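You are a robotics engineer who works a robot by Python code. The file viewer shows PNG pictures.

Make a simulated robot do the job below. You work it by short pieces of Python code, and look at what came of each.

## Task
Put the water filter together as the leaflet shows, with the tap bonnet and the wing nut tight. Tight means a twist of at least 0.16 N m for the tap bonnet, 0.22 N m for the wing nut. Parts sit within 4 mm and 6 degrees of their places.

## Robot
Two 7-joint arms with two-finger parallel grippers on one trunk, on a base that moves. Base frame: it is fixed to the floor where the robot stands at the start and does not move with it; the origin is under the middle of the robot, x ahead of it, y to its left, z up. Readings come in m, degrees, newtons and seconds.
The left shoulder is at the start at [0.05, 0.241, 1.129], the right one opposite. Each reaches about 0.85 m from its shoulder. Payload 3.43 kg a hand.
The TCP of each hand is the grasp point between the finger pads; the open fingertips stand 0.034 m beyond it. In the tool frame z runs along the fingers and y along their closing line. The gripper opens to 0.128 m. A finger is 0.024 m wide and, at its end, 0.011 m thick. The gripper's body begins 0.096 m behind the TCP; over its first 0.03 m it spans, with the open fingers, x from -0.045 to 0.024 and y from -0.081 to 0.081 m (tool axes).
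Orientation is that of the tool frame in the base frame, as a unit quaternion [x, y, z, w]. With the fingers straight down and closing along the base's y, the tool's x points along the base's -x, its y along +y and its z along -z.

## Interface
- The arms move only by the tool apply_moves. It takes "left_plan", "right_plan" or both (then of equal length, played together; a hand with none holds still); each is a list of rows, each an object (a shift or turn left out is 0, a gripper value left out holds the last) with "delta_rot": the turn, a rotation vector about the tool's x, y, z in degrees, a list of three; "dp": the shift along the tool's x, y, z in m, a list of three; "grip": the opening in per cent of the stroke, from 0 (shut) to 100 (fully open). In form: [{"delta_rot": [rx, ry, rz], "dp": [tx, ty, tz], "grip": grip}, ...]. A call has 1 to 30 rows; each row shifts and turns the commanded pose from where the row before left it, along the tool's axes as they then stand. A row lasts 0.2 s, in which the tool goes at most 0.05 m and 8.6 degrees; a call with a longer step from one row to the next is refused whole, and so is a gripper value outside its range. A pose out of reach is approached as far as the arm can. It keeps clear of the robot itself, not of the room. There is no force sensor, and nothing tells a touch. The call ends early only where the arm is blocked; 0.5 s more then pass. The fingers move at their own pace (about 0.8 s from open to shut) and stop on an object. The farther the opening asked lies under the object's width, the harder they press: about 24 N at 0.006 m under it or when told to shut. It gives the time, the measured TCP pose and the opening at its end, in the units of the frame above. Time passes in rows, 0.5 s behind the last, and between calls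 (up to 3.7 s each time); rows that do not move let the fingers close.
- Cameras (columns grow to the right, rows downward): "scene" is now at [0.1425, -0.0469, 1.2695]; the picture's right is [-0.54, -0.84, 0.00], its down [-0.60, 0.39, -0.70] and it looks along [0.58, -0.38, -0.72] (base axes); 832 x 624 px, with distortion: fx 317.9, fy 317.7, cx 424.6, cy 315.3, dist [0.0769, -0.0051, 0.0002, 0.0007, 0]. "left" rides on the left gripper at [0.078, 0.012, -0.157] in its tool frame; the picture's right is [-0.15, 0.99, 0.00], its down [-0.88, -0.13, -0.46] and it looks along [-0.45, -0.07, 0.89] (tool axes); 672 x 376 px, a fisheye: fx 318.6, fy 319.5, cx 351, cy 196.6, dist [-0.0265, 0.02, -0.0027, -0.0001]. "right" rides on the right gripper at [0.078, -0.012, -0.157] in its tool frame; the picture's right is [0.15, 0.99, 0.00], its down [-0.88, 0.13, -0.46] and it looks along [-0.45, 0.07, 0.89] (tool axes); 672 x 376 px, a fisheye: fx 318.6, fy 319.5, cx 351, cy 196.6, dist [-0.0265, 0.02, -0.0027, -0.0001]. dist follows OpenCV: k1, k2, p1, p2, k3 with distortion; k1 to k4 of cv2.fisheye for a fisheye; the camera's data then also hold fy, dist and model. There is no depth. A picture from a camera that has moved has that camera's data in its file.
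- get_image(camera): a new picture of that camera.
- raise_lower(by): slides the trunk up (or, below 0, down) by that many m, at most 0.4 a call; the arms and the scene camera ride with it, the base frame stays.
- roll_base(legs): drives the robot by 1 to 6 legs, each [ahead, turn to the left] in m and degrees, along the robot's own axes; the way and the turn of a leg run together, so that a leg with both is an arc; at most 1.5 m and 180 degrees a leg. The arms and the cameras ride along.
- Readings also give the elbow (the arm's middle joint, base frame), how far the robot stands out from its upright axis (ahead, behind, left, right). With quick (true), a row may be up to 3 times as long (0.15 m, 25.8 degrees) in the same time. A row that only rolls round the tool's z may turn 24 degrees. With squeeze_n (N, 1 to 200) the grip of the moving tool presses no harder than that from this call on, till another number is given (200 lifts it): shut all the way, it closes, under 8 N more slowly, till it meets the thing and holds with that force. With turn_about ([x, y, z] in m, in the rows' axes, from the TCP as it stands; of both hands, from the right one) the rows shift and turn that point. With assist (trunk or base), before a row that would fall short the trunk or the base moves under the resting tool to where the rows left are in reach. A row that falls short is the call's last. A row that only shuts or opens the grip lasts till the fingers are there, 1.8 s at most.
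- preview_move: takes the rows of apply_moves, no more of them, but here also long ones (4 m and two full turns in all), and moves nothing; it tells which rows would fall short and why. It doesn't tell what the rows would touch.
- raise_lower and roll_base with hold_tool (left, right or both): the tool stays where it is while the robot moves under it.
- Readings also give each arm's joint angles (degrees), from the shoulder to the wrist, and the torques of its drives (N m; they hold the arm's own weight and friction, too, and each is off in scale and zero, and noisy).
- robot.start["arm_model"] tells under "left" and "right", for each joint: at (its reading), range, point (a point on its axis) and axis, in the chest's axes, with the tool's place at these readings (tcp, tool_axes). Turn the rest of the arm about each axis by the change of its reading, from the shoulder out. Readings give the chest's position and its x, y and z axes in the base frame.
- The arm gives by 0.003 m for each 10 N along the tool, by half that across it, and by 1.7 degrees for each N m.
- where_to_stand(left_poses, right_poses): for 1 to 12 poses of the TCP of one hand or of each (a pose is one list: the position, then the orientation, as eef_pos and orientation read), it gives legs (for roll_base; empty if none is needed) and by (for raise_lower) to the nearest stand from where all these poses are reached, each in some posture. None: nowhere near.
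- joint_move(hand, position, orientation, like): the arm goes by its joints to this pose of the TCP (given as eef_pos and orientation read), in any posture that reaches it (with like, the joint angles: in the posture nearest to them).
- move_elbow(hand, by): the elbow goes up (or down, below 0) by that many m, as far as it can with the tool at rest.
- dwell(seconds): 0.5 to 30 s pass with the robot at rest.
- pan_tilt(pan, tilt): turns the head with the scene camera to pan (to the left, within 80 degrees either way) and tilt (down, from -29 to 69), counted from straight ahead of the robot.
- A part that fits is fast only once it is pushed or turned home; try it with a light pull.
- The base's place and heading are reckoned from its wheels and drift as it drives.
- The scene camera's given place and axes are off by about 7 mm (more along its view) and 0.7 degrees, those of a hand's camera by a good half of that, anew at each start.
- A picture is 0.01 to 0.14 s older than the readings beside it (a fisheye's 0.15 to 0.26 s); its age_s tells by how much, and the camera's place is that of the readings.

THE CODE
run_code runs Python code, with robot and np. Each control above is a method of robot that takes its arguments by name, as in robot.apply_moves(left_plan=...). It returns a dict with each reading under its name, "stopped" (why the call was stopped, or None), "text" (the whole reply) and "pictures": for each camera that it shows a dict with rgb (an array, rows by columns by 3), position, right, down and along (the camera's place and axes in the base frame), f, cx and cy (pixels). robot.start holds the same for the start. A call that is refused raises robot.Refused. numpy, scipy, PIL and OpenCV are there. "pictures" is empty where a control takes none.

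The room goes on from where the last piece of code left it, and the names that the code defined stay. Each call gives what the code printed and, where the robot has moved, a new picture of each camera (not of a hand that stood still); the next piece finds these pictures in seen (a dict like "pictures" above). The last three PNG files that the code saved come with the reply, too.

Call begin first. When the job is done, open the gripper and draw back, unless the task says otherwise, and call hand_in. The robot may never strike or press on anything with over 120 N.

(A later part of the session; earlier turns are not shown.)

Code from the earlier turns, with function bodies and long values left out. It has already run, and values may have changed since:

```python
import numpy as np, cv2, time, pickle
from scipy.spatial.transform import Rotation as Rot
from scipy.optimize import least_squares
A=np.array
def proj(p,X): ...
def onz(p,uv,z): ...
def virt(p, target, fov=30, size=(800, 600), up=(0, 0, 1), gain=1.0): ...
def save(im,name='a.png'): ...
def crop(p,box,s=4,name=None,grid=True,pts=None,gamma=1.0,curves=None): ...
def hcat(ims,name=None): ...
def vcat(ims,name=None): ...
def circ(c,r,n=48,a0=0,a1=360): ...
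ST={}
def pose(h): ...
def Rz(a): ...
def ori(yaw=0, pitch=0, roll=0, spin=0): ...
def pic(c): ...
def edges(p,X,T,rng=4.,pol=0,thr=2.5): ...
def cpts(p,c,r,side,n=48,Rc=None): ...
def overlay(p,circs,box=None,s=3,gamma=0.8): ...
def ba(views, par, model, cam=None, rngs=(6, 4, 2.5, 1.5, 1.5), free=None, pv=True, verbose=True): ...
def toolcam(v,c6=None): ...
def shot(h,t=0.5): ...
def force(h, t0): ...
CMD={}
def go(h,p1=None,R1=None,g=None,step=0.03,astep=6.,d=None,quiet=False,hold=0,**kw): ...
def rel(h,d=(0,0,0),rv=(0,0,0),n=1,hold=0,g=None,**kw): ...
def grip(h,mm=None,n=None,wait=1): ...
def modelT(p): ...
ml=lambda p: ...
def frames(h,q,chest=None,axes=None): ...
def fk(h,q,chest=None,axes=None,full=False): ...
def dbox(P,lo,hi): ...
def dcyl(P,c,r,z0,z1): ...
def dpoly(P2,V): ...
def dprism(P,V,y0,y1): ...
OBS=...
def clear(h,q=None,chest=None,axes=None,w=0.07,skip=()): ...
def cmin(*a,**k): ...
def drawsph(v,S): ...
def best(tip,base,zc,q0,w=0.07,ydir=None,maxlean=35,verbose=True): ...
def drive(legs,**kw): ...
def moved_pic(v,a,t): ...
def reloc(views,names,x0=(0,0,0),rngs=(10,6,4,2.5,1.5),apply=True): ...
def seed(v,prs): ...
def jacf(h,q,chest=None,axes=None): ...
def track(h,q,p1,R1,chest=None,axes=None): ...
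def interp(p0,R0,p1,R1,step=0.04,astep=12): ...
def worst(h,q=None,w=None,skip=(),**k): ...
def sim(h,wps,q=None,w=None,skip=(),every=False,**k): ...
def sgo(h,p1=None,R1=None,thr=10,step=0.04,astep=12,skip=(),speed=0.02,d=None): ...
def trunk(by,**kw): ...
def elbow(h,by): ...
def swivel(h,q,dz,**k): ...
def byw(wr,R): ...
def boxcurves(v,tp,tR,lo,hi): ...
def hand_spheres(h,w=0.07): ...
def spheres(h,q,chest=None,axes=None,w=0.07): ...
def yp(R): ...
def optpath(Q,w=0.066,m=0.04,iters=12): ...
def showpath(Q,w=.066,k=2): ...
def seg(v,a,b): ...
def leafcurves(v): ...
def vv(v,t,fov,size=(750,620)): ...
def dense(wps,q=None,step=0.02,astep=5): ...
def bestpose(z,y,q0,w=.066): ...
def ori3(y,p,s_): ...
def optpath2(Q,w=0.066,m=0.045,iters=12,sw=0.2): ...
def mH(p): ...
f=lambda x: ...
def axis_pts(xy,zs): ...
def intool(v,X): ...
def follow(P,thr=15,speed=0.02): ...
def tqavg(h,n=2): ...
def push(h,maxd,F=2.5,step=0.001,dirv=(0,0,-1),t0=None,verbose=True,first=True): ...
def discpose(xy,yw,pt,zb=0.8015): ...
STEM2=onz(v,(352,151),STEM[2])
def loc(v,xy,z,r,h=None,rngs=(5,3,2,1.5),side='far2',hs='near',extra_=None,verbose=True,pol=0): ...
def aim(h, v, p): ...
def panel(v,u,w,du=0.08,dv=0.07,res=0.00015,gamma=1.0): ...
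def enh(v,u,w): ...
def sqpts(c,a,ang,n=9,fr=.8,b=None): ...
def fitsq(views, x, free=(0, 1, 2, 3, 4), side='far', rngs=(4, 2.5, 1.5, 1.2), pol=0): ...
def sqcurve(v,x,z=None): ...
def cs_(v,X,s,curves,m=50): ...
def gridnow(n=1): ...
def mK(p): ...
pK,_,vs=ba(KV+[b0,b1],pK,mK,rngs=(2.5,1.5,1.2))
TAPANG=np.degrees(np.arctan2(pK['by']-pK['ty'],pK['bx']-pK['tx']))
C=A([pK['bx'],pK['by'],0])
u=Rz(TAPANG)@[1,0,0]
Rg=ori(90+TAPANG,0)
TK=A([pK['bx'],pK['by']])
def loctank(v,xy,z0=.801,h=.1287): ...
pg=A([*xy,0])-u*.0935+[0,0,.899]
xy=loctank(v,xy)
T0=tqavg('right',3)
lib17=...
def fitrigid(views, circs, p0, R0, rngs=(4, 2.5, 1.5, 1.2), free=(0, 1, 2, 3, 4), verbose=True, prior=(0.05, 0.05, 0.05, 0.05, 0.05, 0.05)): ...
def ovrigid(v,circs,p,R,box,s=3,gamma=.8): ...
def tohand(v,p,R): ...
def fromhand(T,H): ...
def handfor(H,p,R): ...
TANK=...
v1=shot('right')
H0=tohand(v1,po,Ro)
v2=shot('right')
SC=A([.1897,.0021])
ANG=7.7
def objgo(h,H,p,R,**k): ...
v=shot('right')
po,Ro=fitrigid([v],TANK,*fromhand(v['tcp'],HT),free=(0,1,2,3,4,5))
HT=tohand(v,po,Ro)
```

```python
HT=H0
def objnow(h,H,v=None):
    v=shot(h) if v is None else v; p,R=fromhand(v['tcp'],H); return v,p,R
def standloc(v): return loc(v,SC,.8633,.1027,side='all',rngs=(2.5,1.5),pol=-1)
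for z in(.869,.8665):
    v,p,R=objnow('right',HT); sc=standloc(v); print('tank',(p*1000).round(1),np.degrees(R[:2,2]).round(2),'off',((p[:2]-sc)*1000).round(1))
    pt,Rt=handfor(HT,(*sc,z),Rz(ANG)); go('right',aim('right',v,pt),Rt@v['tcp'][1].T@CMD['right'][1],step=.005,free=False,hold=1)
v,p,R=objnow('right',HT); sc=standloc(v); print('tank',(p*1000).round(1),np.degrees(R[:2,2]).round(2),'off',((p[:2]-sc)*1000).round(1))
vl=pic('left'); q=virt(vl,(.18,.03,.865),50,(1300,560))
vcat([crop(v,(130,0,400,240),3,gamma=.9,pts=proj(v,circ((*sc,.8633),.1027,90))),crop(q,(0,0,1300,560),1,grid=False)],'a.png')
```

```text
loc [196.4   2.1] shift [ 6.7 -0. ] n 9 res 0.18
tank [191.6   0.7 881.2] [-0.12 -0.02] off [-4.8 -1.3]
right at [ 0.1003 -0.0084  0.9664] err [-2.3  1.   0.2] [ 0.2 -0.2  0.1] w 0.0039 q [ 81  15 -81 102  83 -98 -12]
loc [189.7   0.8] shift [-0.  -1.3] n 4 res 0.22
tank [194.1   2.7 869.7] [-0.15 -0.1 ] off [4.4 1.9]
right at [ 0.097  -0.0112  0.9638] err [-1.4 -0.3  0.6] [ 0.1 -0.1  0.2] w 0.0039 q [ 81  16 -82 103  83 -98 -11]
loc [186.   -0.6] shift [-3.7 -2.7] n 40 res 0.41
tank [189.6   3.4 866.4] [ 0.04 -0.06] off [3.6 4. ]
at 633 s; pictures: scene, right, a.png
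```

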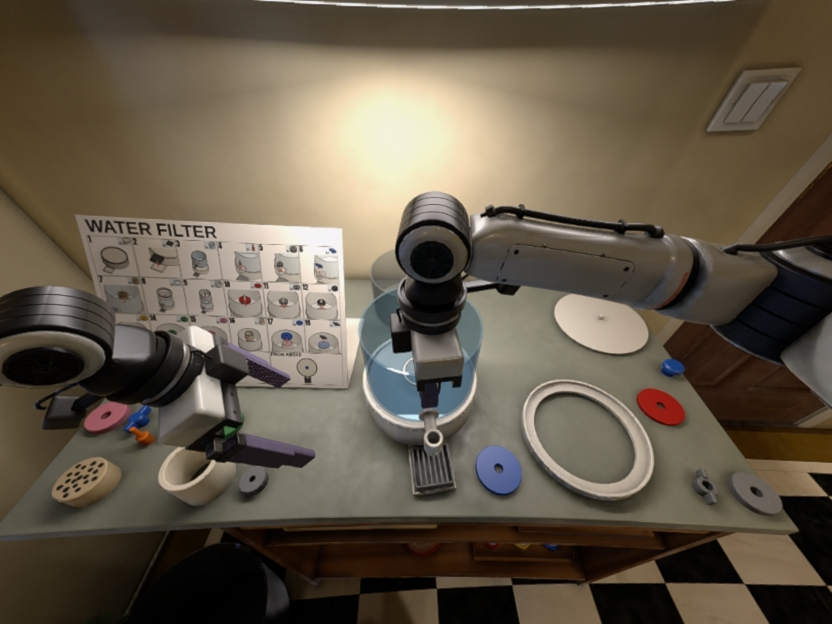

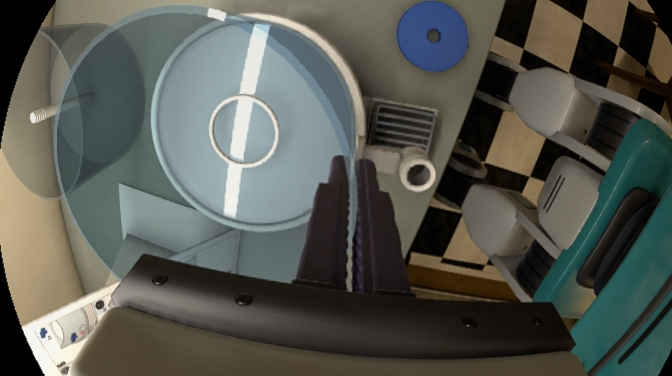

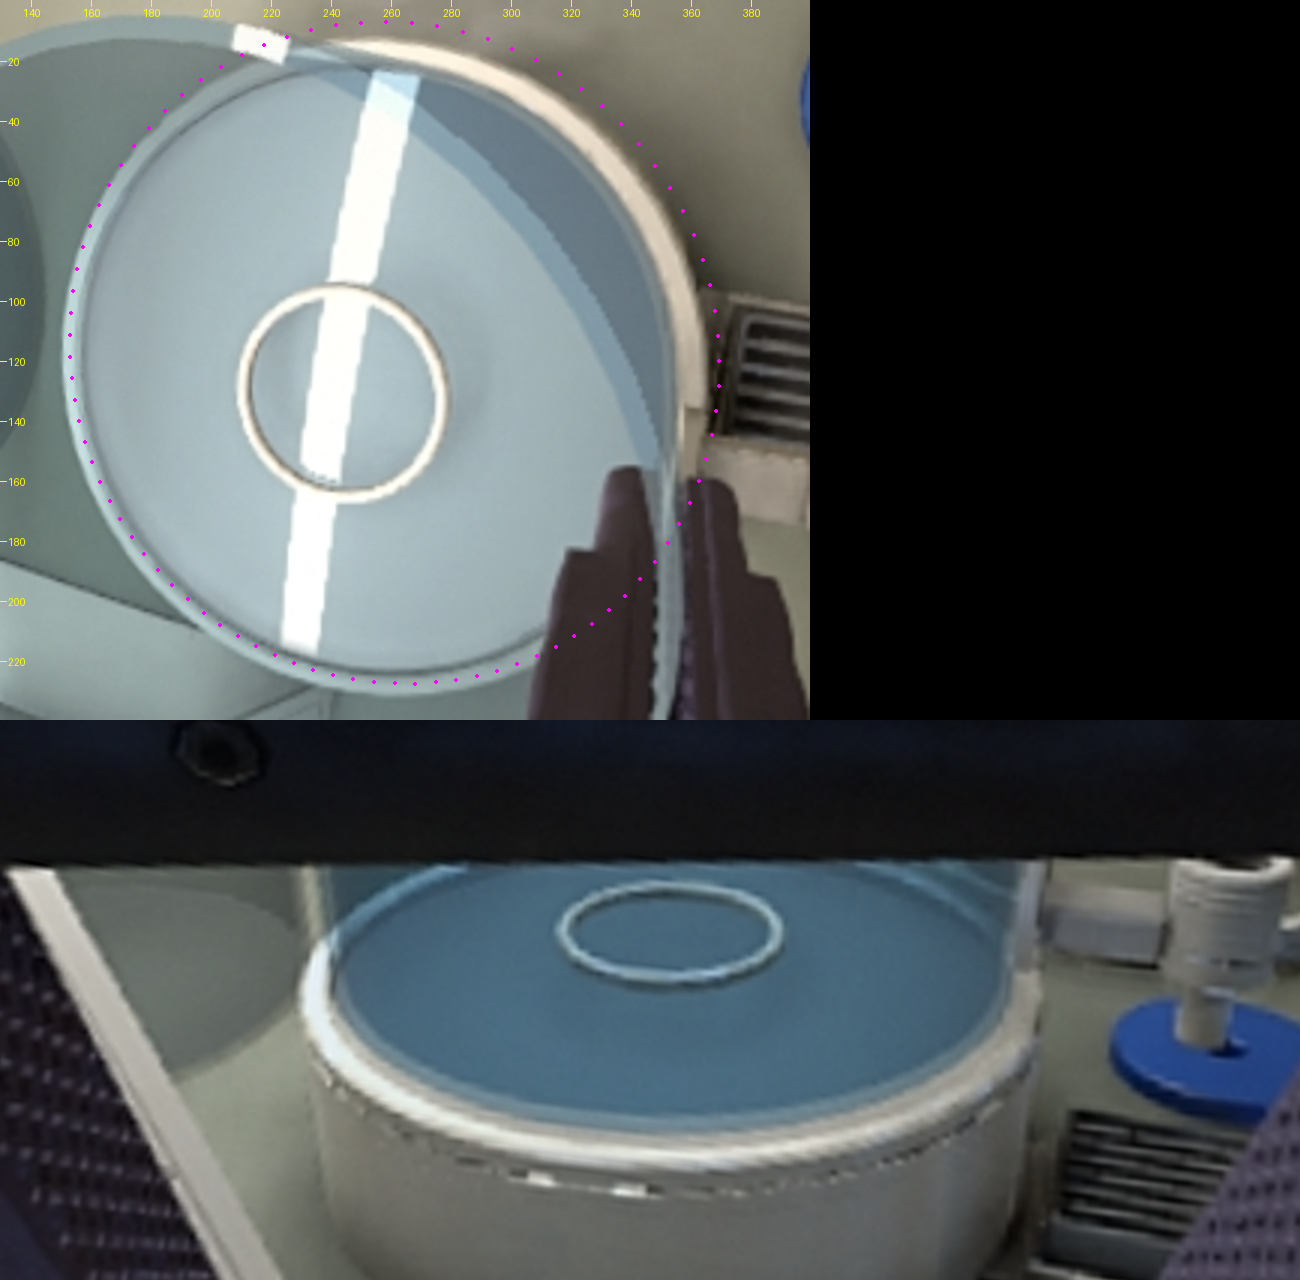

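```python
def standloc(v): return loc(v,SC,.8633,.1027,side='all',rngs=(2.5,1.5),pol=1)
for i in range(3):
    v,p,R=objnow('right',HT); sc=standloc(v); off=p[:2]-sc; print('tank',(p*1000).round(1),'off',(off*1000).round(1),'ang %.1f'%np.degrees(np.arctan2(R[1,0],R[0,0])))
    if np.abs(off).max()<.0006: break
    rel('right',(-off[0],-off[1],0),hold=1,free=False)
push('right',0.016,F=3.5); v,p,R=objnow('right',HT); sc=standloc(v); print('tank',(p*1000).round(1),np.degrees(R[:2,2]).round(2),'off',((p[:2]-sc)*1000).round(1))
vl=pic('left'); q=virt(vl,(.18,.03,.865),50,(1300,560)); save(q['rgb'][130:],'a.png')
```

```text
loc [188.5   4.9] shift [-1.2  2.8] n 98 res 0.17
tank [189.6   3.5 866.5] off [ 1.1 -1.4] ang 7.7
loc [187.9   1.6] shift [-1.8 -0.5] n 99 res 0.23
tank [188.4   2.1 865.4] off [0.5 0.5] ang 7.8
push True 958.2:958.9/[ 0.1 -0.8  0.1] 957.2:957.4/[ 0.1 -0.8 -0.4] 956.2:956.4/[ 0.5 -1.6  0.3] 955.2:955.9/[ 0.5 -0.4 -0.9] 954.2:955.4/[-0.4 -1.2 -1.6] 953.2:955.4/[-0.6 -2.4 -2.8] 952.2:955.4/[-0.6 -0.1 -5.3]
loc [188.4   2.9] shift [-1.3  0.8] n 94 res 0.55
tank [189.9   1.5 856.7] [-0.06 -0.28] off [ 1.6 -1.5]
at 642 s; pictures: scene, right, a.png
```

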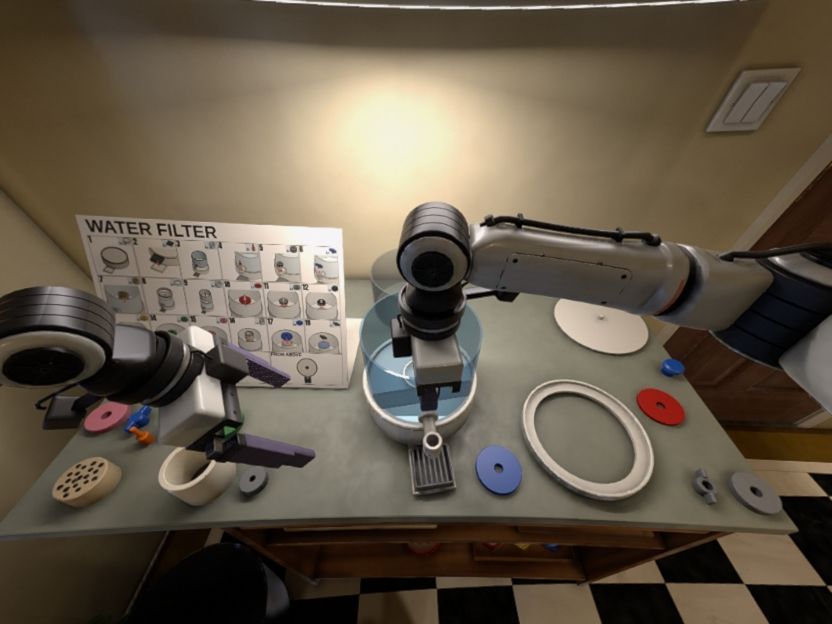

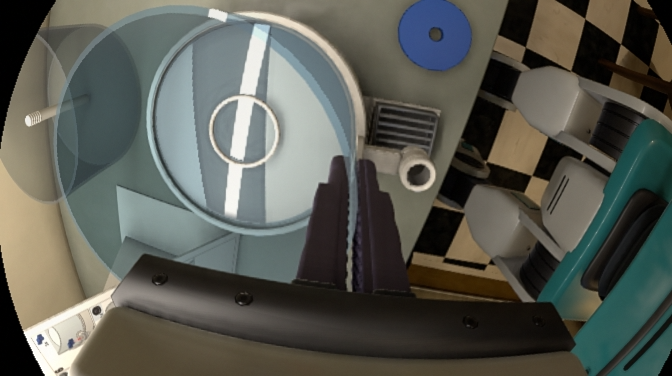

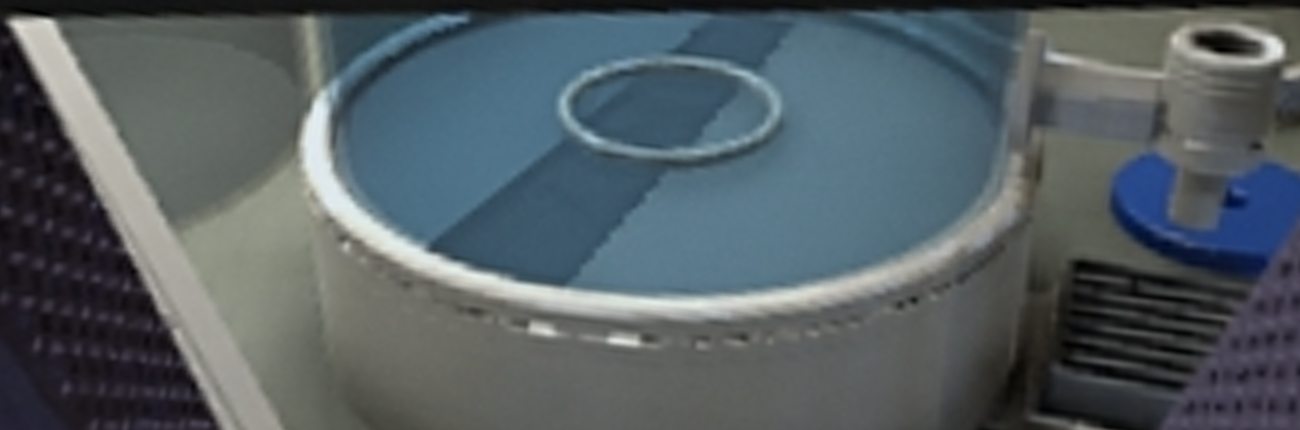

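```python
rel('right',(0,0,.0012),hold=1,free=False); grip('right',10); grip('right',30); go('right',d=(0,0,.085),step=.015)
go('right',(0.05,-0.02,1.04),ori(80,0),g=100); V1=shot('right')
go('right',(0.04,-0.03,0.99),ori(40,12)); V2=shot('right')
go('right',(0.05,-0.25,1.02),ori(40,10))
go('left',(0.035,0.03,0.98),ori(-50,10)); V3=shot('left')
go('left',(0.01,0.0,0.97),ori(0,12)); V4=shot('left')
TAP=SC-0.1423*A([np.cos(np.radians(ANG)),np.sin(np.radians(ANG))])
pP=dict(tx=TAP[0],ty=TAP[1],tz=.9045,ti=.0086,to=.0128,bx=SC[0],by=SC[1],bz=.985,br=.0949)
def mP(p): return [((p['tx'],p['ty'],p['tz']),p['ti'],'all'),((p['tx'],p['ty'],p['tz']),p['to'],'far2'),((p['bx'],p['by'],p['bz']),p['br'],'far2')]
pP,_,vs=ba([V1,V2,V3,V4],pP,mP,rngs=(3,2,1.5)); print('angle',np.degrees(np.arctan2(pP['by']-pP['ty'],pP['bx']-pP['tx'])))
TAP=A([pP['tx'],pP['ty'],pP['tz']])
hcat([cs_(v,TAP,6,[proj(v,circ(TAP,.0086))],32) for v in vs],'a.png')
```

```text
right width 0.0099
right width 0.0299
right at [ 0.097  -0.009   1.0389] err [-0.3  0.6  0.5] [ 0.1  0.1 -0.2] w 0.0299 q [ 93  15 -81 102  95 -99 -10]
right at [ 0.0488 -0.0192  1.0404] err [-1.2  0.8  0.4] [ 0.2 -0.2  0.2] w 0.1001 q [ 93  18 -80 113  97 -99  16]
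right at [ 0.0387 -0.0288  0.9884] err [-1.3  1.2 -1.6] [-0.  -0.   0.1] w 0.1001 q [ 88  26 -86 128  80 -88  62]
right at [ 0.0512 -0.2526  1.0171] err [ 1.2 -2.6 -2.9] [0.  0.1 0. ] w 0.1001 q [ 88  74 -78 136  94 -88  22]
left at [0.0365 0.03   0.9811] err [1.5 0.  1.1] [0.3 0.  0.4] w 0.1281 q [ 78  24 -77 127  78 -96  50]
left at [ 0.0106 -0.0004  0.9699] err [ 0.6 -0.4 -0.1] [ 0.1  0.1 -0. ] w 0.1281 q [ 85  11 -88 125  75 -98 113]
tx=48.7(0.4) ty=-16.7(0.3) tz=905.9(0.7) ti=8.7(0.1) to=12.6(0.2) bx=187.9(9.7) by=0.8(7.1) bz=983.1(14.7) br=94.7(6.5)
resid {0: (96, 0.15), 1: (45, 0.13), 2: (26, 0.42)}
view noise [0.23 0.29 0.16] [0.01 0.   0.  ]
angle 7.169749200990038
at 658 s; pictures: scene, right, left, a.png
```

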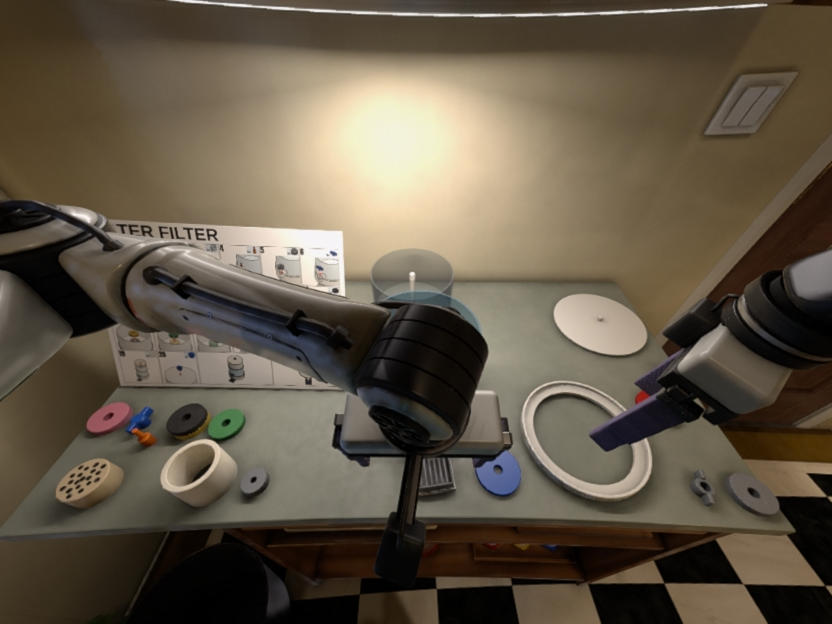

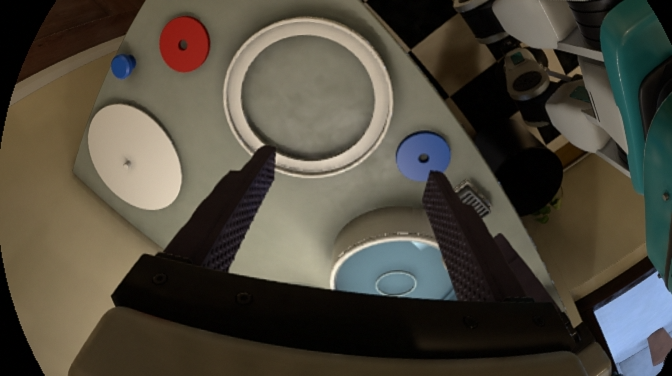

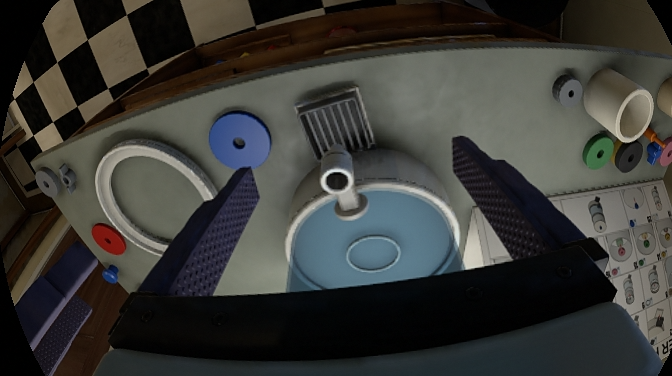

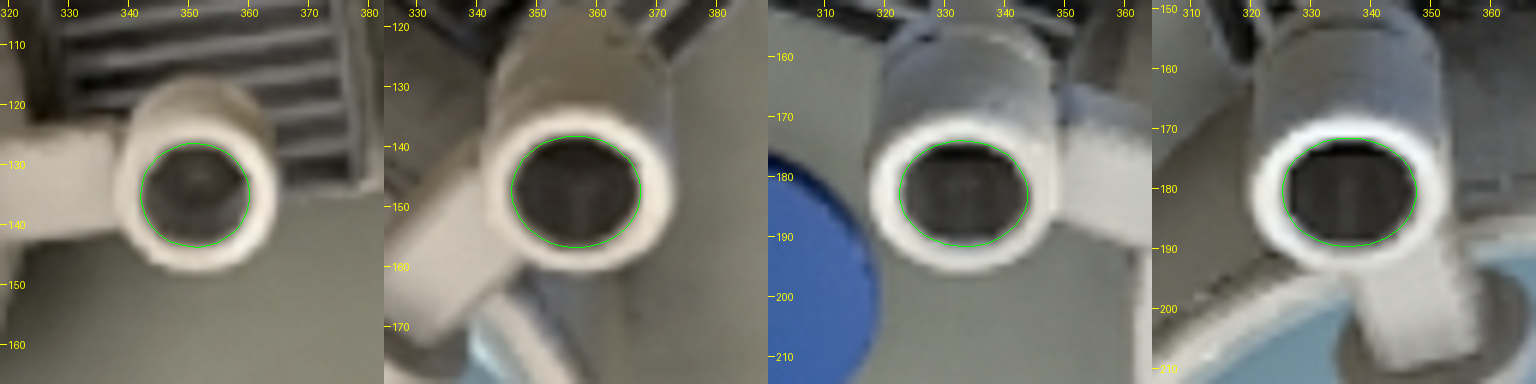

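```python
OBS['tank']=lambda P:dcyl(P,SC,.095,.8,.986); OBS.pop('stand',None)
go('left',(0.02,0.15,0.99),ori(0,8),g=26)
go('left',(0.085,0.44,0.92),ori(30,12)); va=shot('left')
go('left',(STEM2[0],STEM2[1],0.895),ori(0,0)); vb=shot('left')
hcat([cs_(v,(*STEM2[:2],.825),9,[seg(v,(*STEM2[:2],.801),(*STEM2[:2],.8454))],35) for v in(va,vb)],'a.png')
```

```text
left at [0.0194 0.1486 0.9918] err [-0.6 -1.4  1.8] [-0.2 -0.  -0.4] w 0.0257 q [ 85  45 -81 140  84 -96  93]
left at [0.0824 0.4406 0.9201] err [-2.6  0.6  0.1] [-0.1  0.  -0. ] w 0.0257 q [ 74  90 -85 121  73 -75  64]
left at [0.1003 0.4488 0.8941] err [ 0.6 -0.3 -0.9] [-0.2  0.3  0.1] w 0.0257 q [ 73  81 -86 104  84 -78  23]
at 665 s; pictures: scene, left, a.png
```

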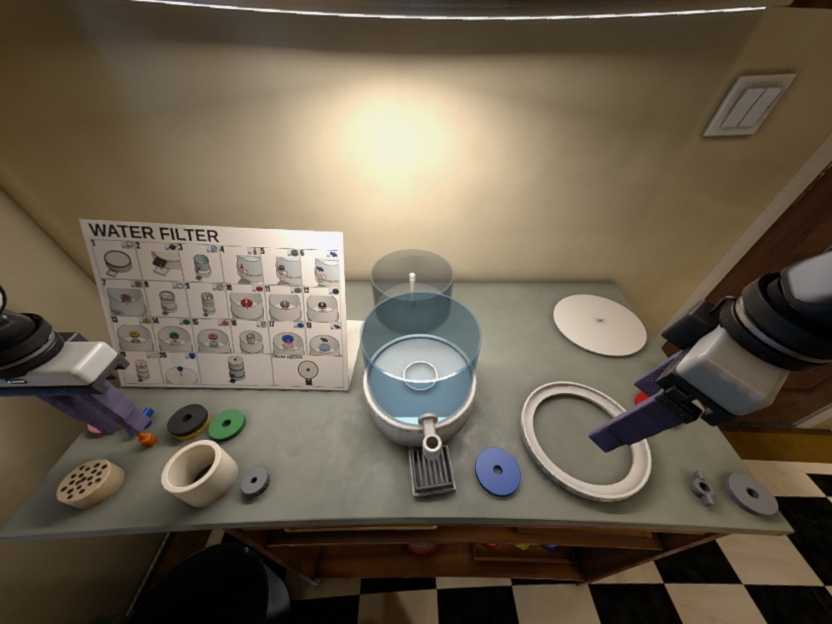

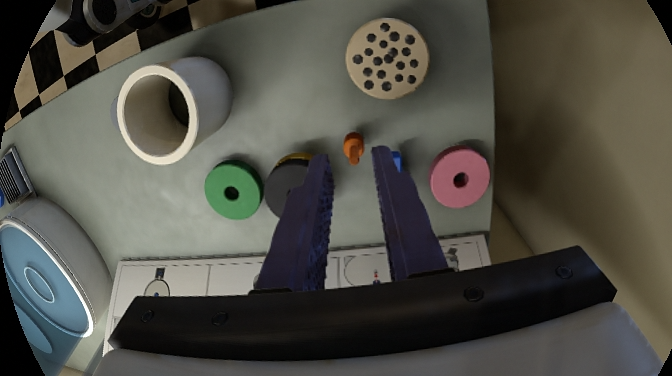

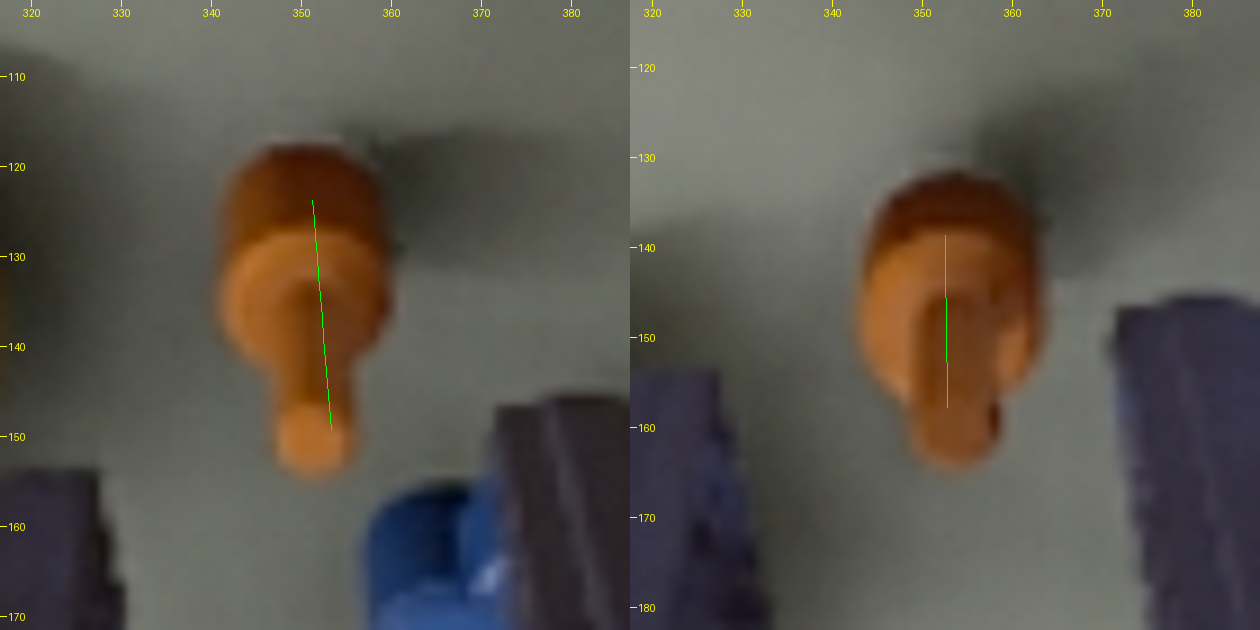

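```python
X=onz(vb,(353.5,159.8),.8454); print(X)
go('left',aim('left',vb,(X[0],X[1],.8655)),ori(0,0),step=.008,hold=1); v=shot('left'); tc=toolcam(v)
print(intool(v,X)*1000)
crop(v,(320,130,385,200),10,'a.png',gamma=.8,curves=[seg(tc,(0,0,.0201),(0,0,.0645)),proj(v,circ((X[0],X[1],.8208),.008))])
```

```text
[0.1012 0.4493 0.8454]
left at [0.0993 0.4499 0.8656] err [-1.  -0.3 -1. ] [-0.1  0.2  0.3] w 0.0257 q [ 70  80 -87 103  83 -75  23]
[-0.3829  0.7846 19.107 ]
at 667 s; pictures: scene, left, a.png
```

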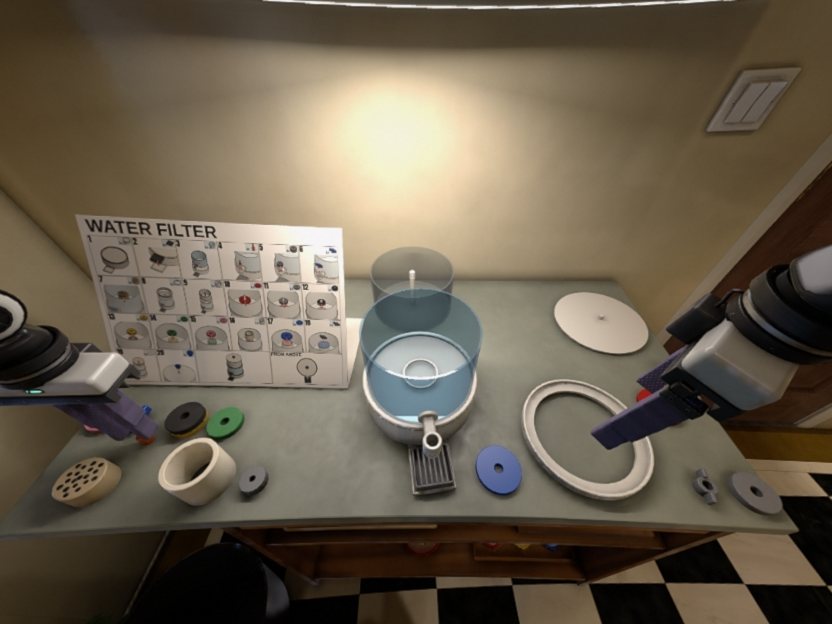

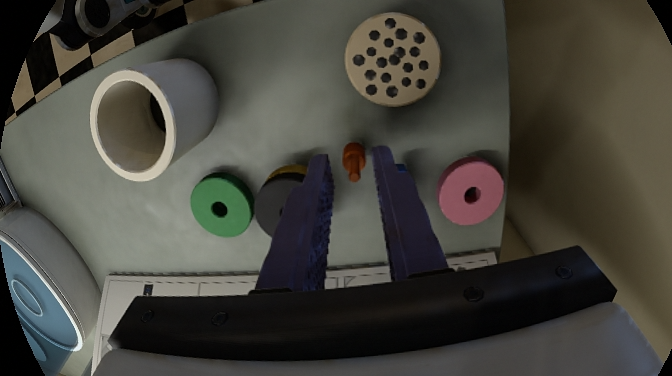

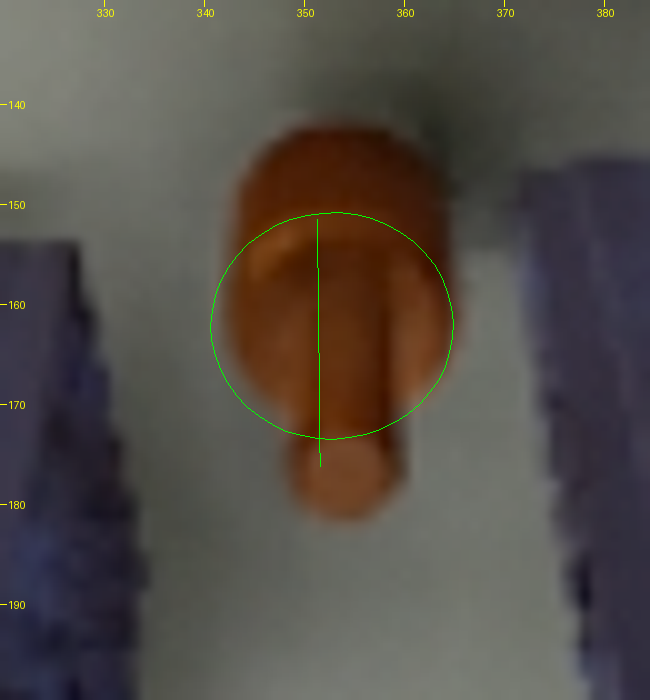

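```python
rel('left',(0,.0015,0),hold=1); grip('left',11); v0=shot('left'); grip('left',0,n=15,wait=2); v1=shot('left'); ZP=(v1['tcp'][0][2]+pose('left')[0][2])/2; print(ZP)
go('left',d=(0,0,.05),step=.012); go('left',(0.09,0.42,0.99),ori(0,0)); go('left',(0.03,0.14,0.995),ori(-15,0))
go('left',(TAP[0],TAP[1],ZP+(TAP[2]-.801)+.02),ori(-15,0),step=.02); v2=shot('left')
hcat([crop(v,(320,120,385,200),7,gamma=.7) for v in(v0,v1,v2)],'a.png')
```

```text
left width 0.0111
left width 0.0059
0.8656983198850584
left at [0.1013 0.4519 0.916 ] err [ 1.3  0.3 -0.3] [-0.2  0.1  0.2] w 0.0059 q [ 74  82 -82 105  86 -83  23]
left at [0.0896 0.4208 0.9919] err [-0.4  0.8  1.9] [-0.1 -0.   0.1] w 0.0059 q [ 80  83 -76 111  91 -95  29]
left at [0.0282 0.141  0.9918] err [-1.8  1.  -3.2] [-0.  -0.2  0.1] w 0.0059 q [ 85  43 -81 131  91 -97  74]
left at [ 0.0495 -0.0165  0.9885] err [ 0.7  0.2 -2.1] [ 0.1 -0.   0.1] w 0.0059 q [ 85  11 -83 108  88 -97  82]
at 678 s; pictures: scene, left, a.png
```

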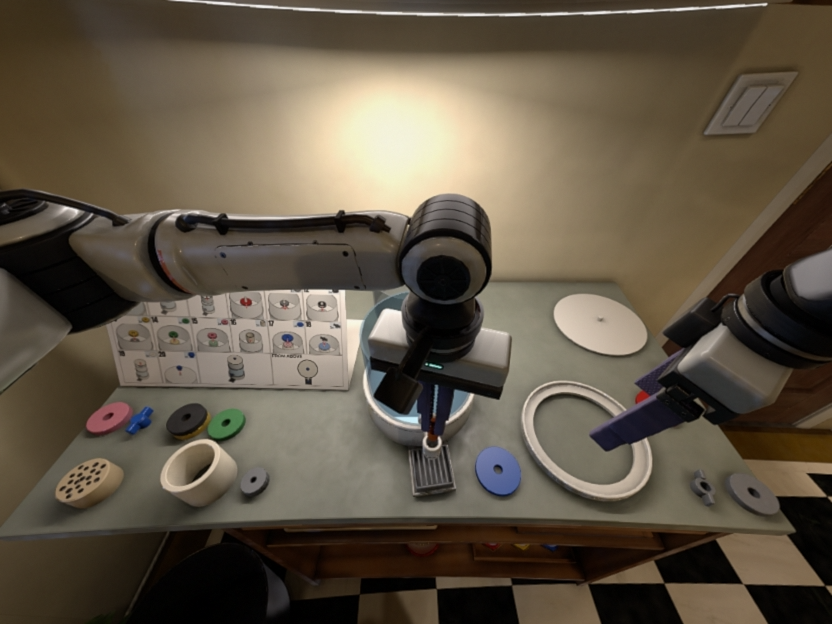

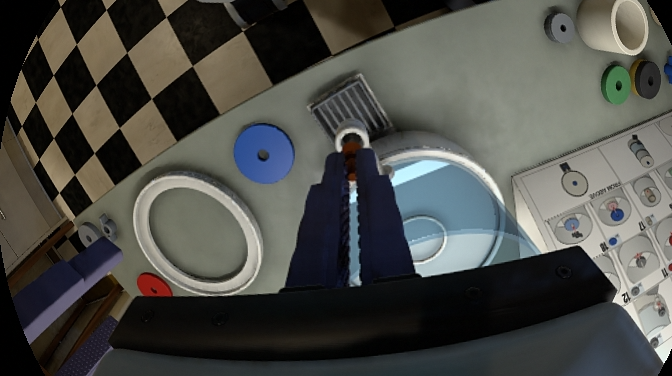

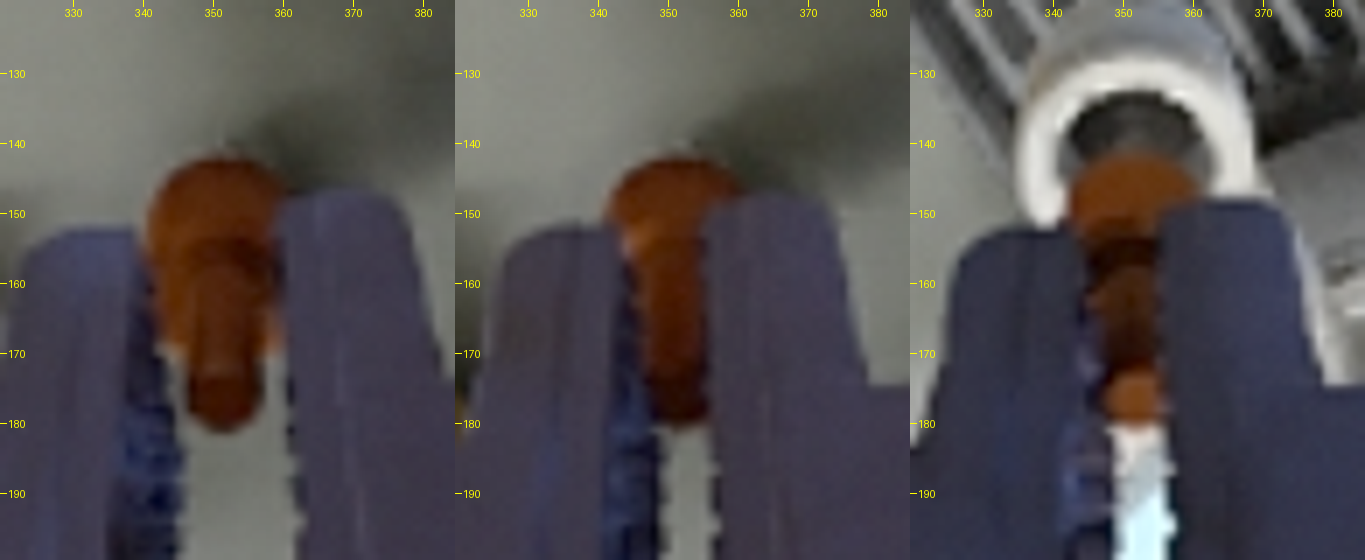

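```python
go('right',(0.02,-0.125,0.945),ori(76,42),g=128)
ZF=ZP-.801   # foot below the TCP
tc=toolcam(v2); 
# foot circle in the tool frame
q=dict(v2); foot=v2['tcp'][0]+v2['tcp'][1]@[0,0,ZF]
fx=loc(v2,foot,foot[2],.0076,side=lambda X,u,f:f>.1,rngs=(2,1.5)); FOOT=intool(v2,(*fx,foot[2])); print('foot in tool',FOOT*1000)
def taploc(v): return loc(v,TAP,TAP[2],.0087,side=lambda X,u,f:f>.12,extra_=[(TAP[2],.0126,lambda X,u,f:f>-.05)],rngs=(2,1.5),pol=-1)
t=taploc(v2); f_=v2['tcp'][0]+v2['tcp'][1]@FOOT; print('off',(f_[:2]-t)*1000)
go('left',d=(t[0]-f_[0],t[1]-f_[1],TAP[2]+.004-f_[2]),step=.005,hold=1,free=False)
def sideview(X,fov=12,size=(700,700),curves=None):
    vr=pic('right'); q=virt(vr,X,fov,size); return vr,q
v=shot('left'); f_=v['tcp'][0]+v['tcp'][1]@FOOT; print(f_-TAP)
vr,q=sideview(TAP+[0,0,.01])
hcat([crop(v,(320,120,385,190),10,gamma=.7,curves=[proj(v,circ(TAP,.0126))]),crop(q,(0,0,700,700),1,grid=False,gamma=.8,curves=[seg(q,TAP-[0,0,.02],TAP+[0,0,.03]),proj(q,circ(TAP,.0087))])],'a.png')
```

```text
right at [ 0.0213 -0.1259  0.9459] err [ 1.3 -0.9  0.9] [ 0.1 -0.3 -0.1] w 0.1278 q [ 61  77 -83 140  81 -41 -18]
loc [ 49.  -17.4] shift [ 0.1 -0. ] n 7 res 0.17
foot in tool [-0.0441  0.0138 64.7042]
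loc [ 48.3 -16.9] shift [-0.4 -0.2] n 20 res 0.19
off [ 0.6389 -0.5745]
left at [ 0.0475 -0.0162  0.9758] err [-0.8 -0.1 -1.2] [ 0.1 -0.   0.1] w 0.0059 q [ 84  11 -84 109  86 -96  82]
[-0.0023 -0.0009  0.0063]
at 682 s; pictures: scene, right, left, a.png
```

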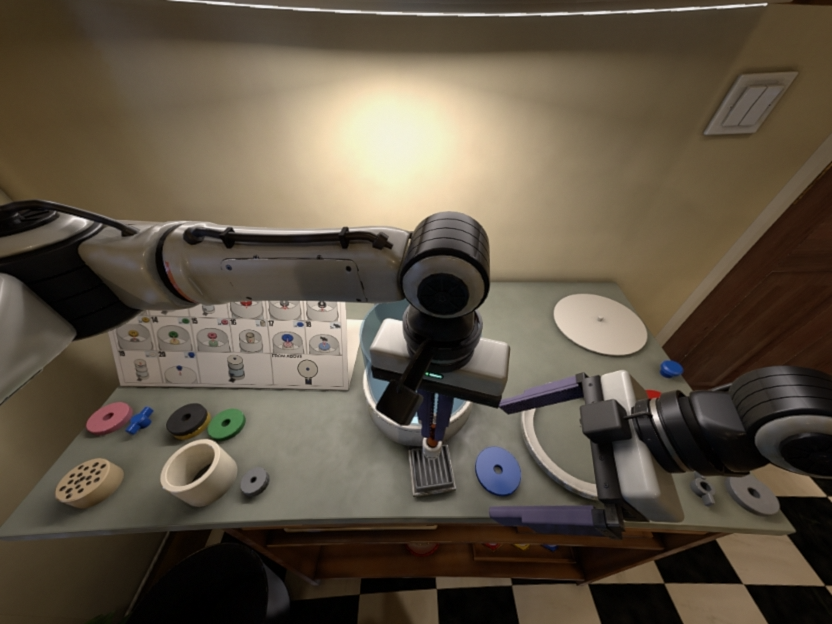

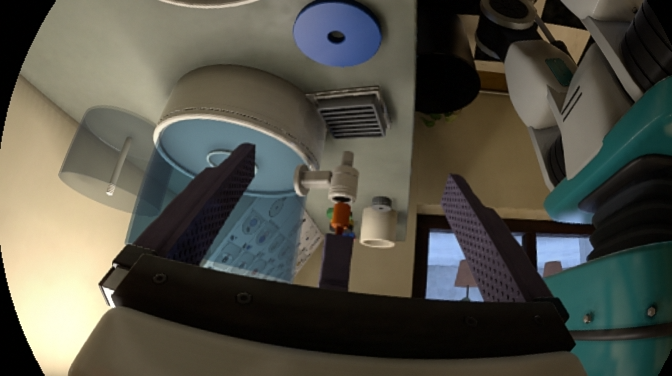

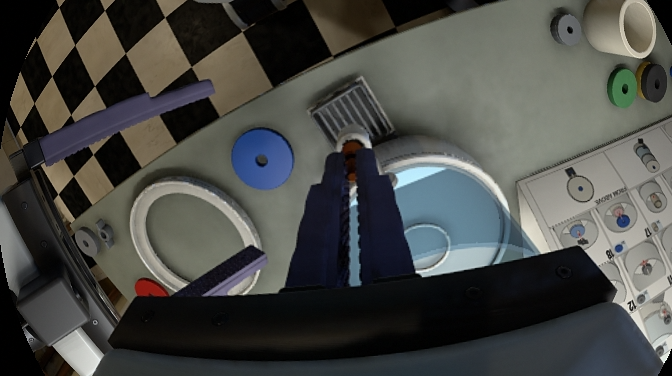

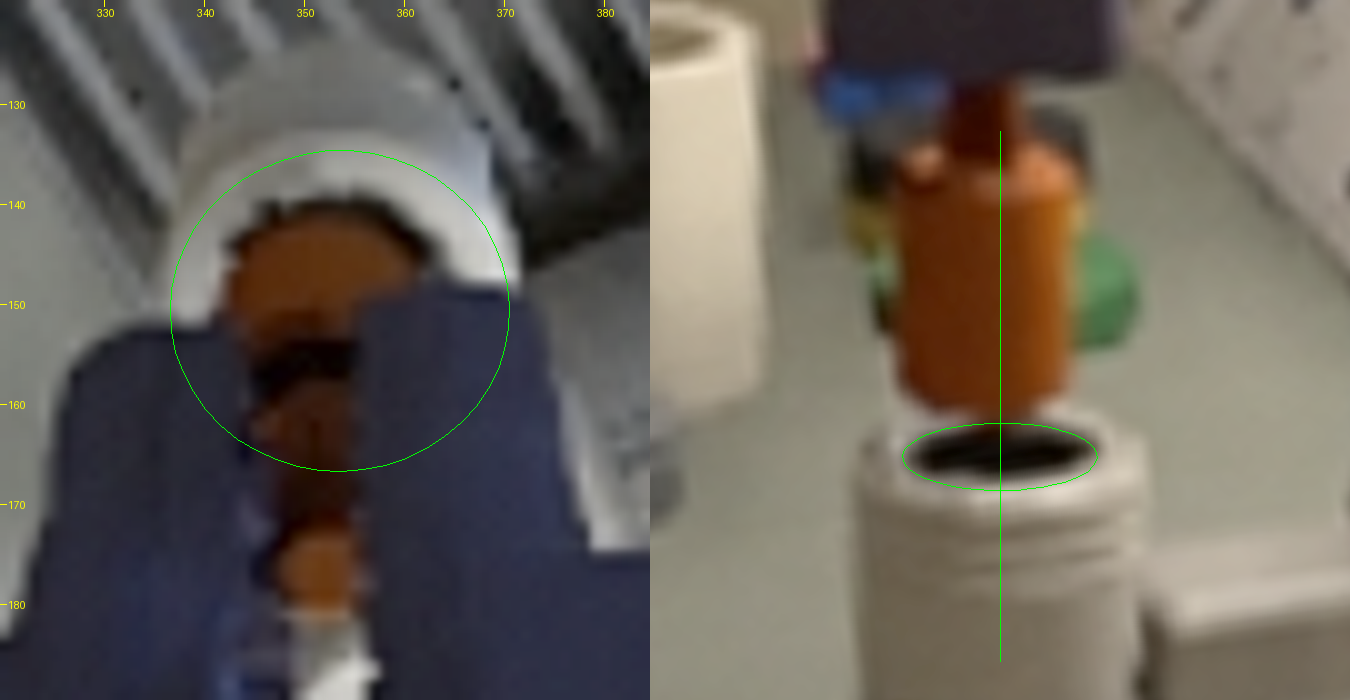

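```python
def both(X=None,box=(325,125,380,175),fov=10):
    v=shot('left'); vr,q=sideview(TAP+[0,0,.005] if X is None else X,fov,(600,550))
    hcat([crop(v,box,11,gamma=.7),crop(q,(0,0,600,550),1,gamma=.8)],'a.png'); return v,vr
rel('left',(.0019,.0006,-.003),hold=1,free=False); v,vr=both(); print((v['tcp'][0]+v['tcp'][1]@FOOT-TAP)*1000)
```

```text
[-0.5332 -0.6745  3.3341]
at 683 s; pictures: scene, a.png
```

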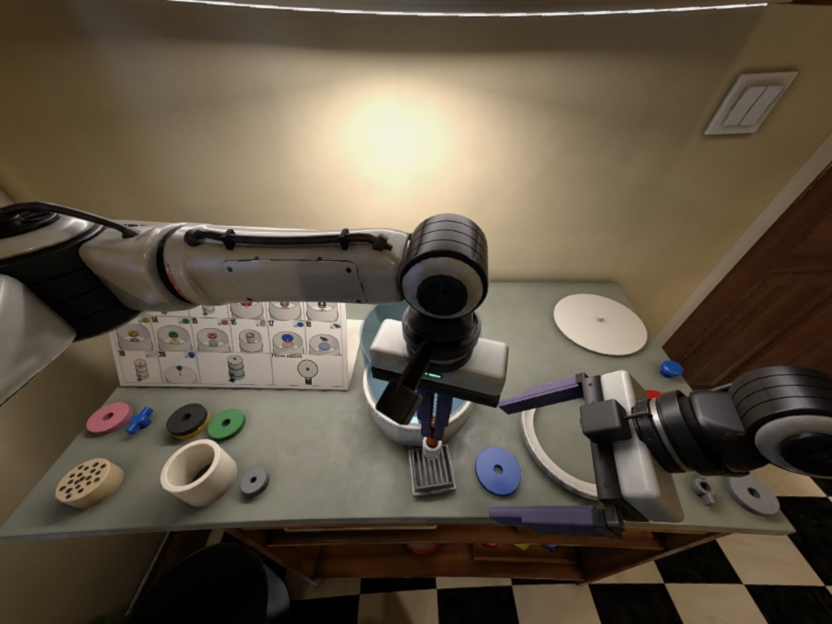

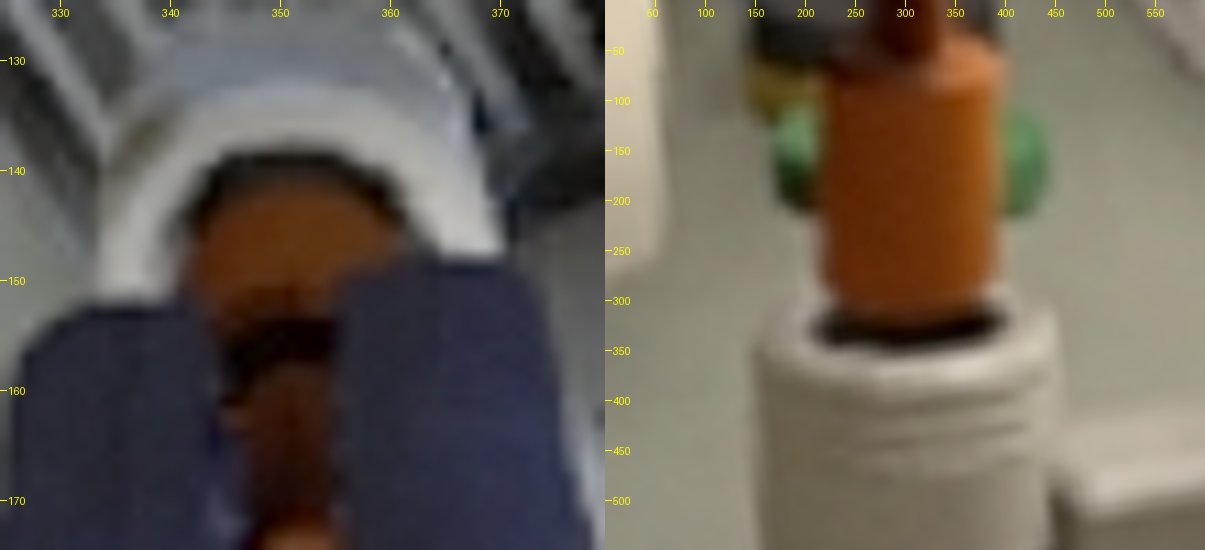

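```python
push('left',0.033,F=3,step=.0015); v,vr=both(TAP+[0,0,.002],fov=12); print((v['tcp'][0]+v['tcp'][1]@FOOT-TAP)*1000)
```

```text
push True 971.5:970.3/[ 0.1 -0.1 -0.5] 970.0:969.6/[0.  0.2 0.2] 968.5:969.1/[ 0.5 -0.5 -3.5]
[ 0.9885 -0.1506 -2.5082]
at 686 s; pictures: scene, left, a.png
```

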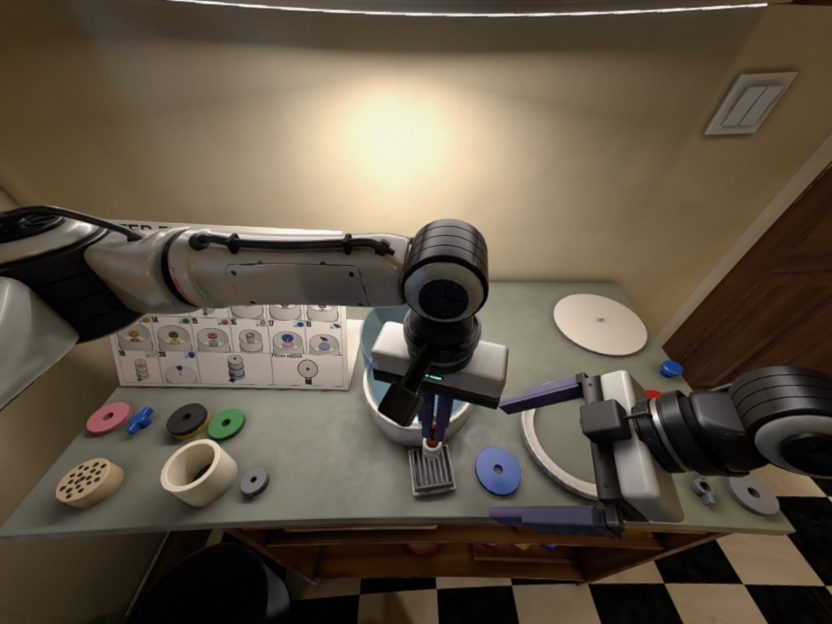

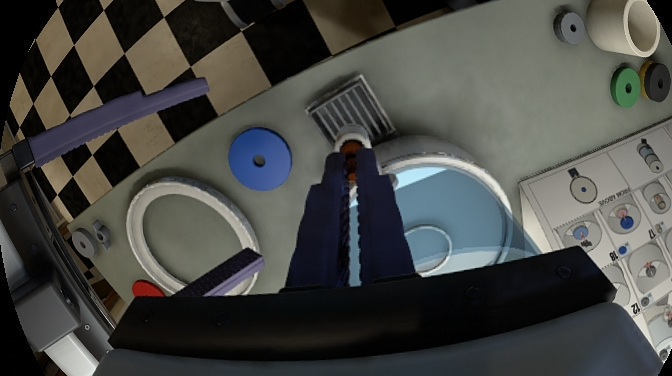

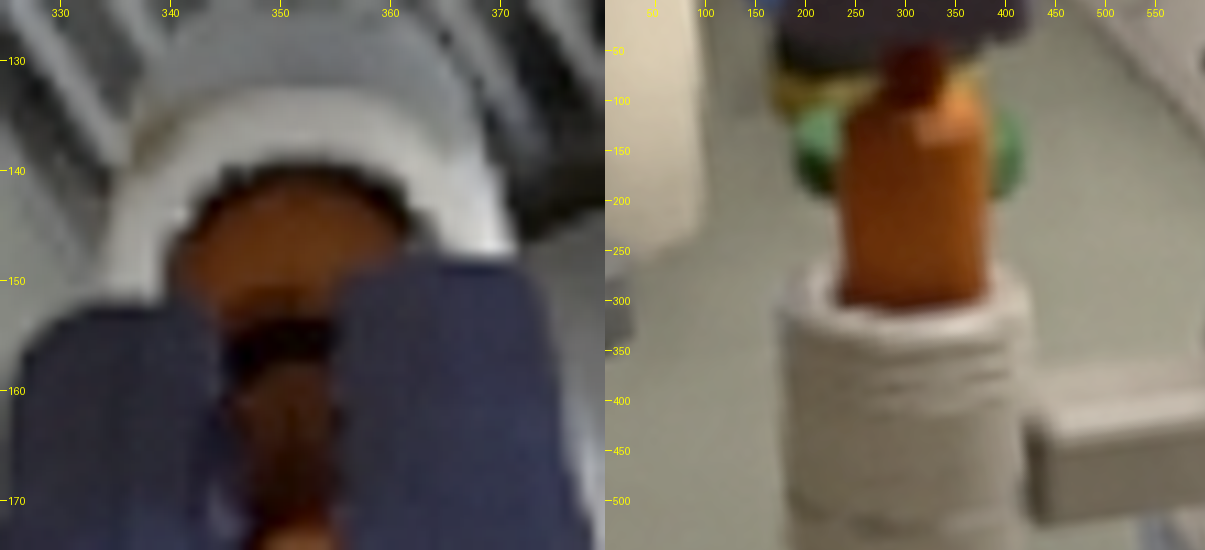

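```python
t0=ST['t0']
rel('left',(-.0007,.0008,.0003),hold=2,free=False); print(force('left',t0),pose('left')[0])
push('left',0.030,F=4,step=.0012,t0=t0,first=False); v,vr=both(TAP+[0,0,.002],fov=12); print((v['tcp'][0]+v['tcp'][1]@FOOT-TAP)*1000)
```

```text
[-0.0449  0.2302  0.4425] [ 0.049  -0.0156  0.9672]
push True 955.6:955.7/[ 0.1  0.1 -0.7] 954.4:953.7/[-0.3 -0.2 -0.7] 953.2:952.3/[ 0.3  0.6 -1.1] 952.0:952.1/[0.2 0.6 0. ] 950.8:950.9/[ 0.  -0.1 -0.9] 949.6:949.1/[-0.1 -0.4 -2.9] 948.4:949.0/[-0.  -0.5 -4.8]
[  0.6256   1.8416 -21.2572]
at 696 s; pictures: scene, left, a.png
```

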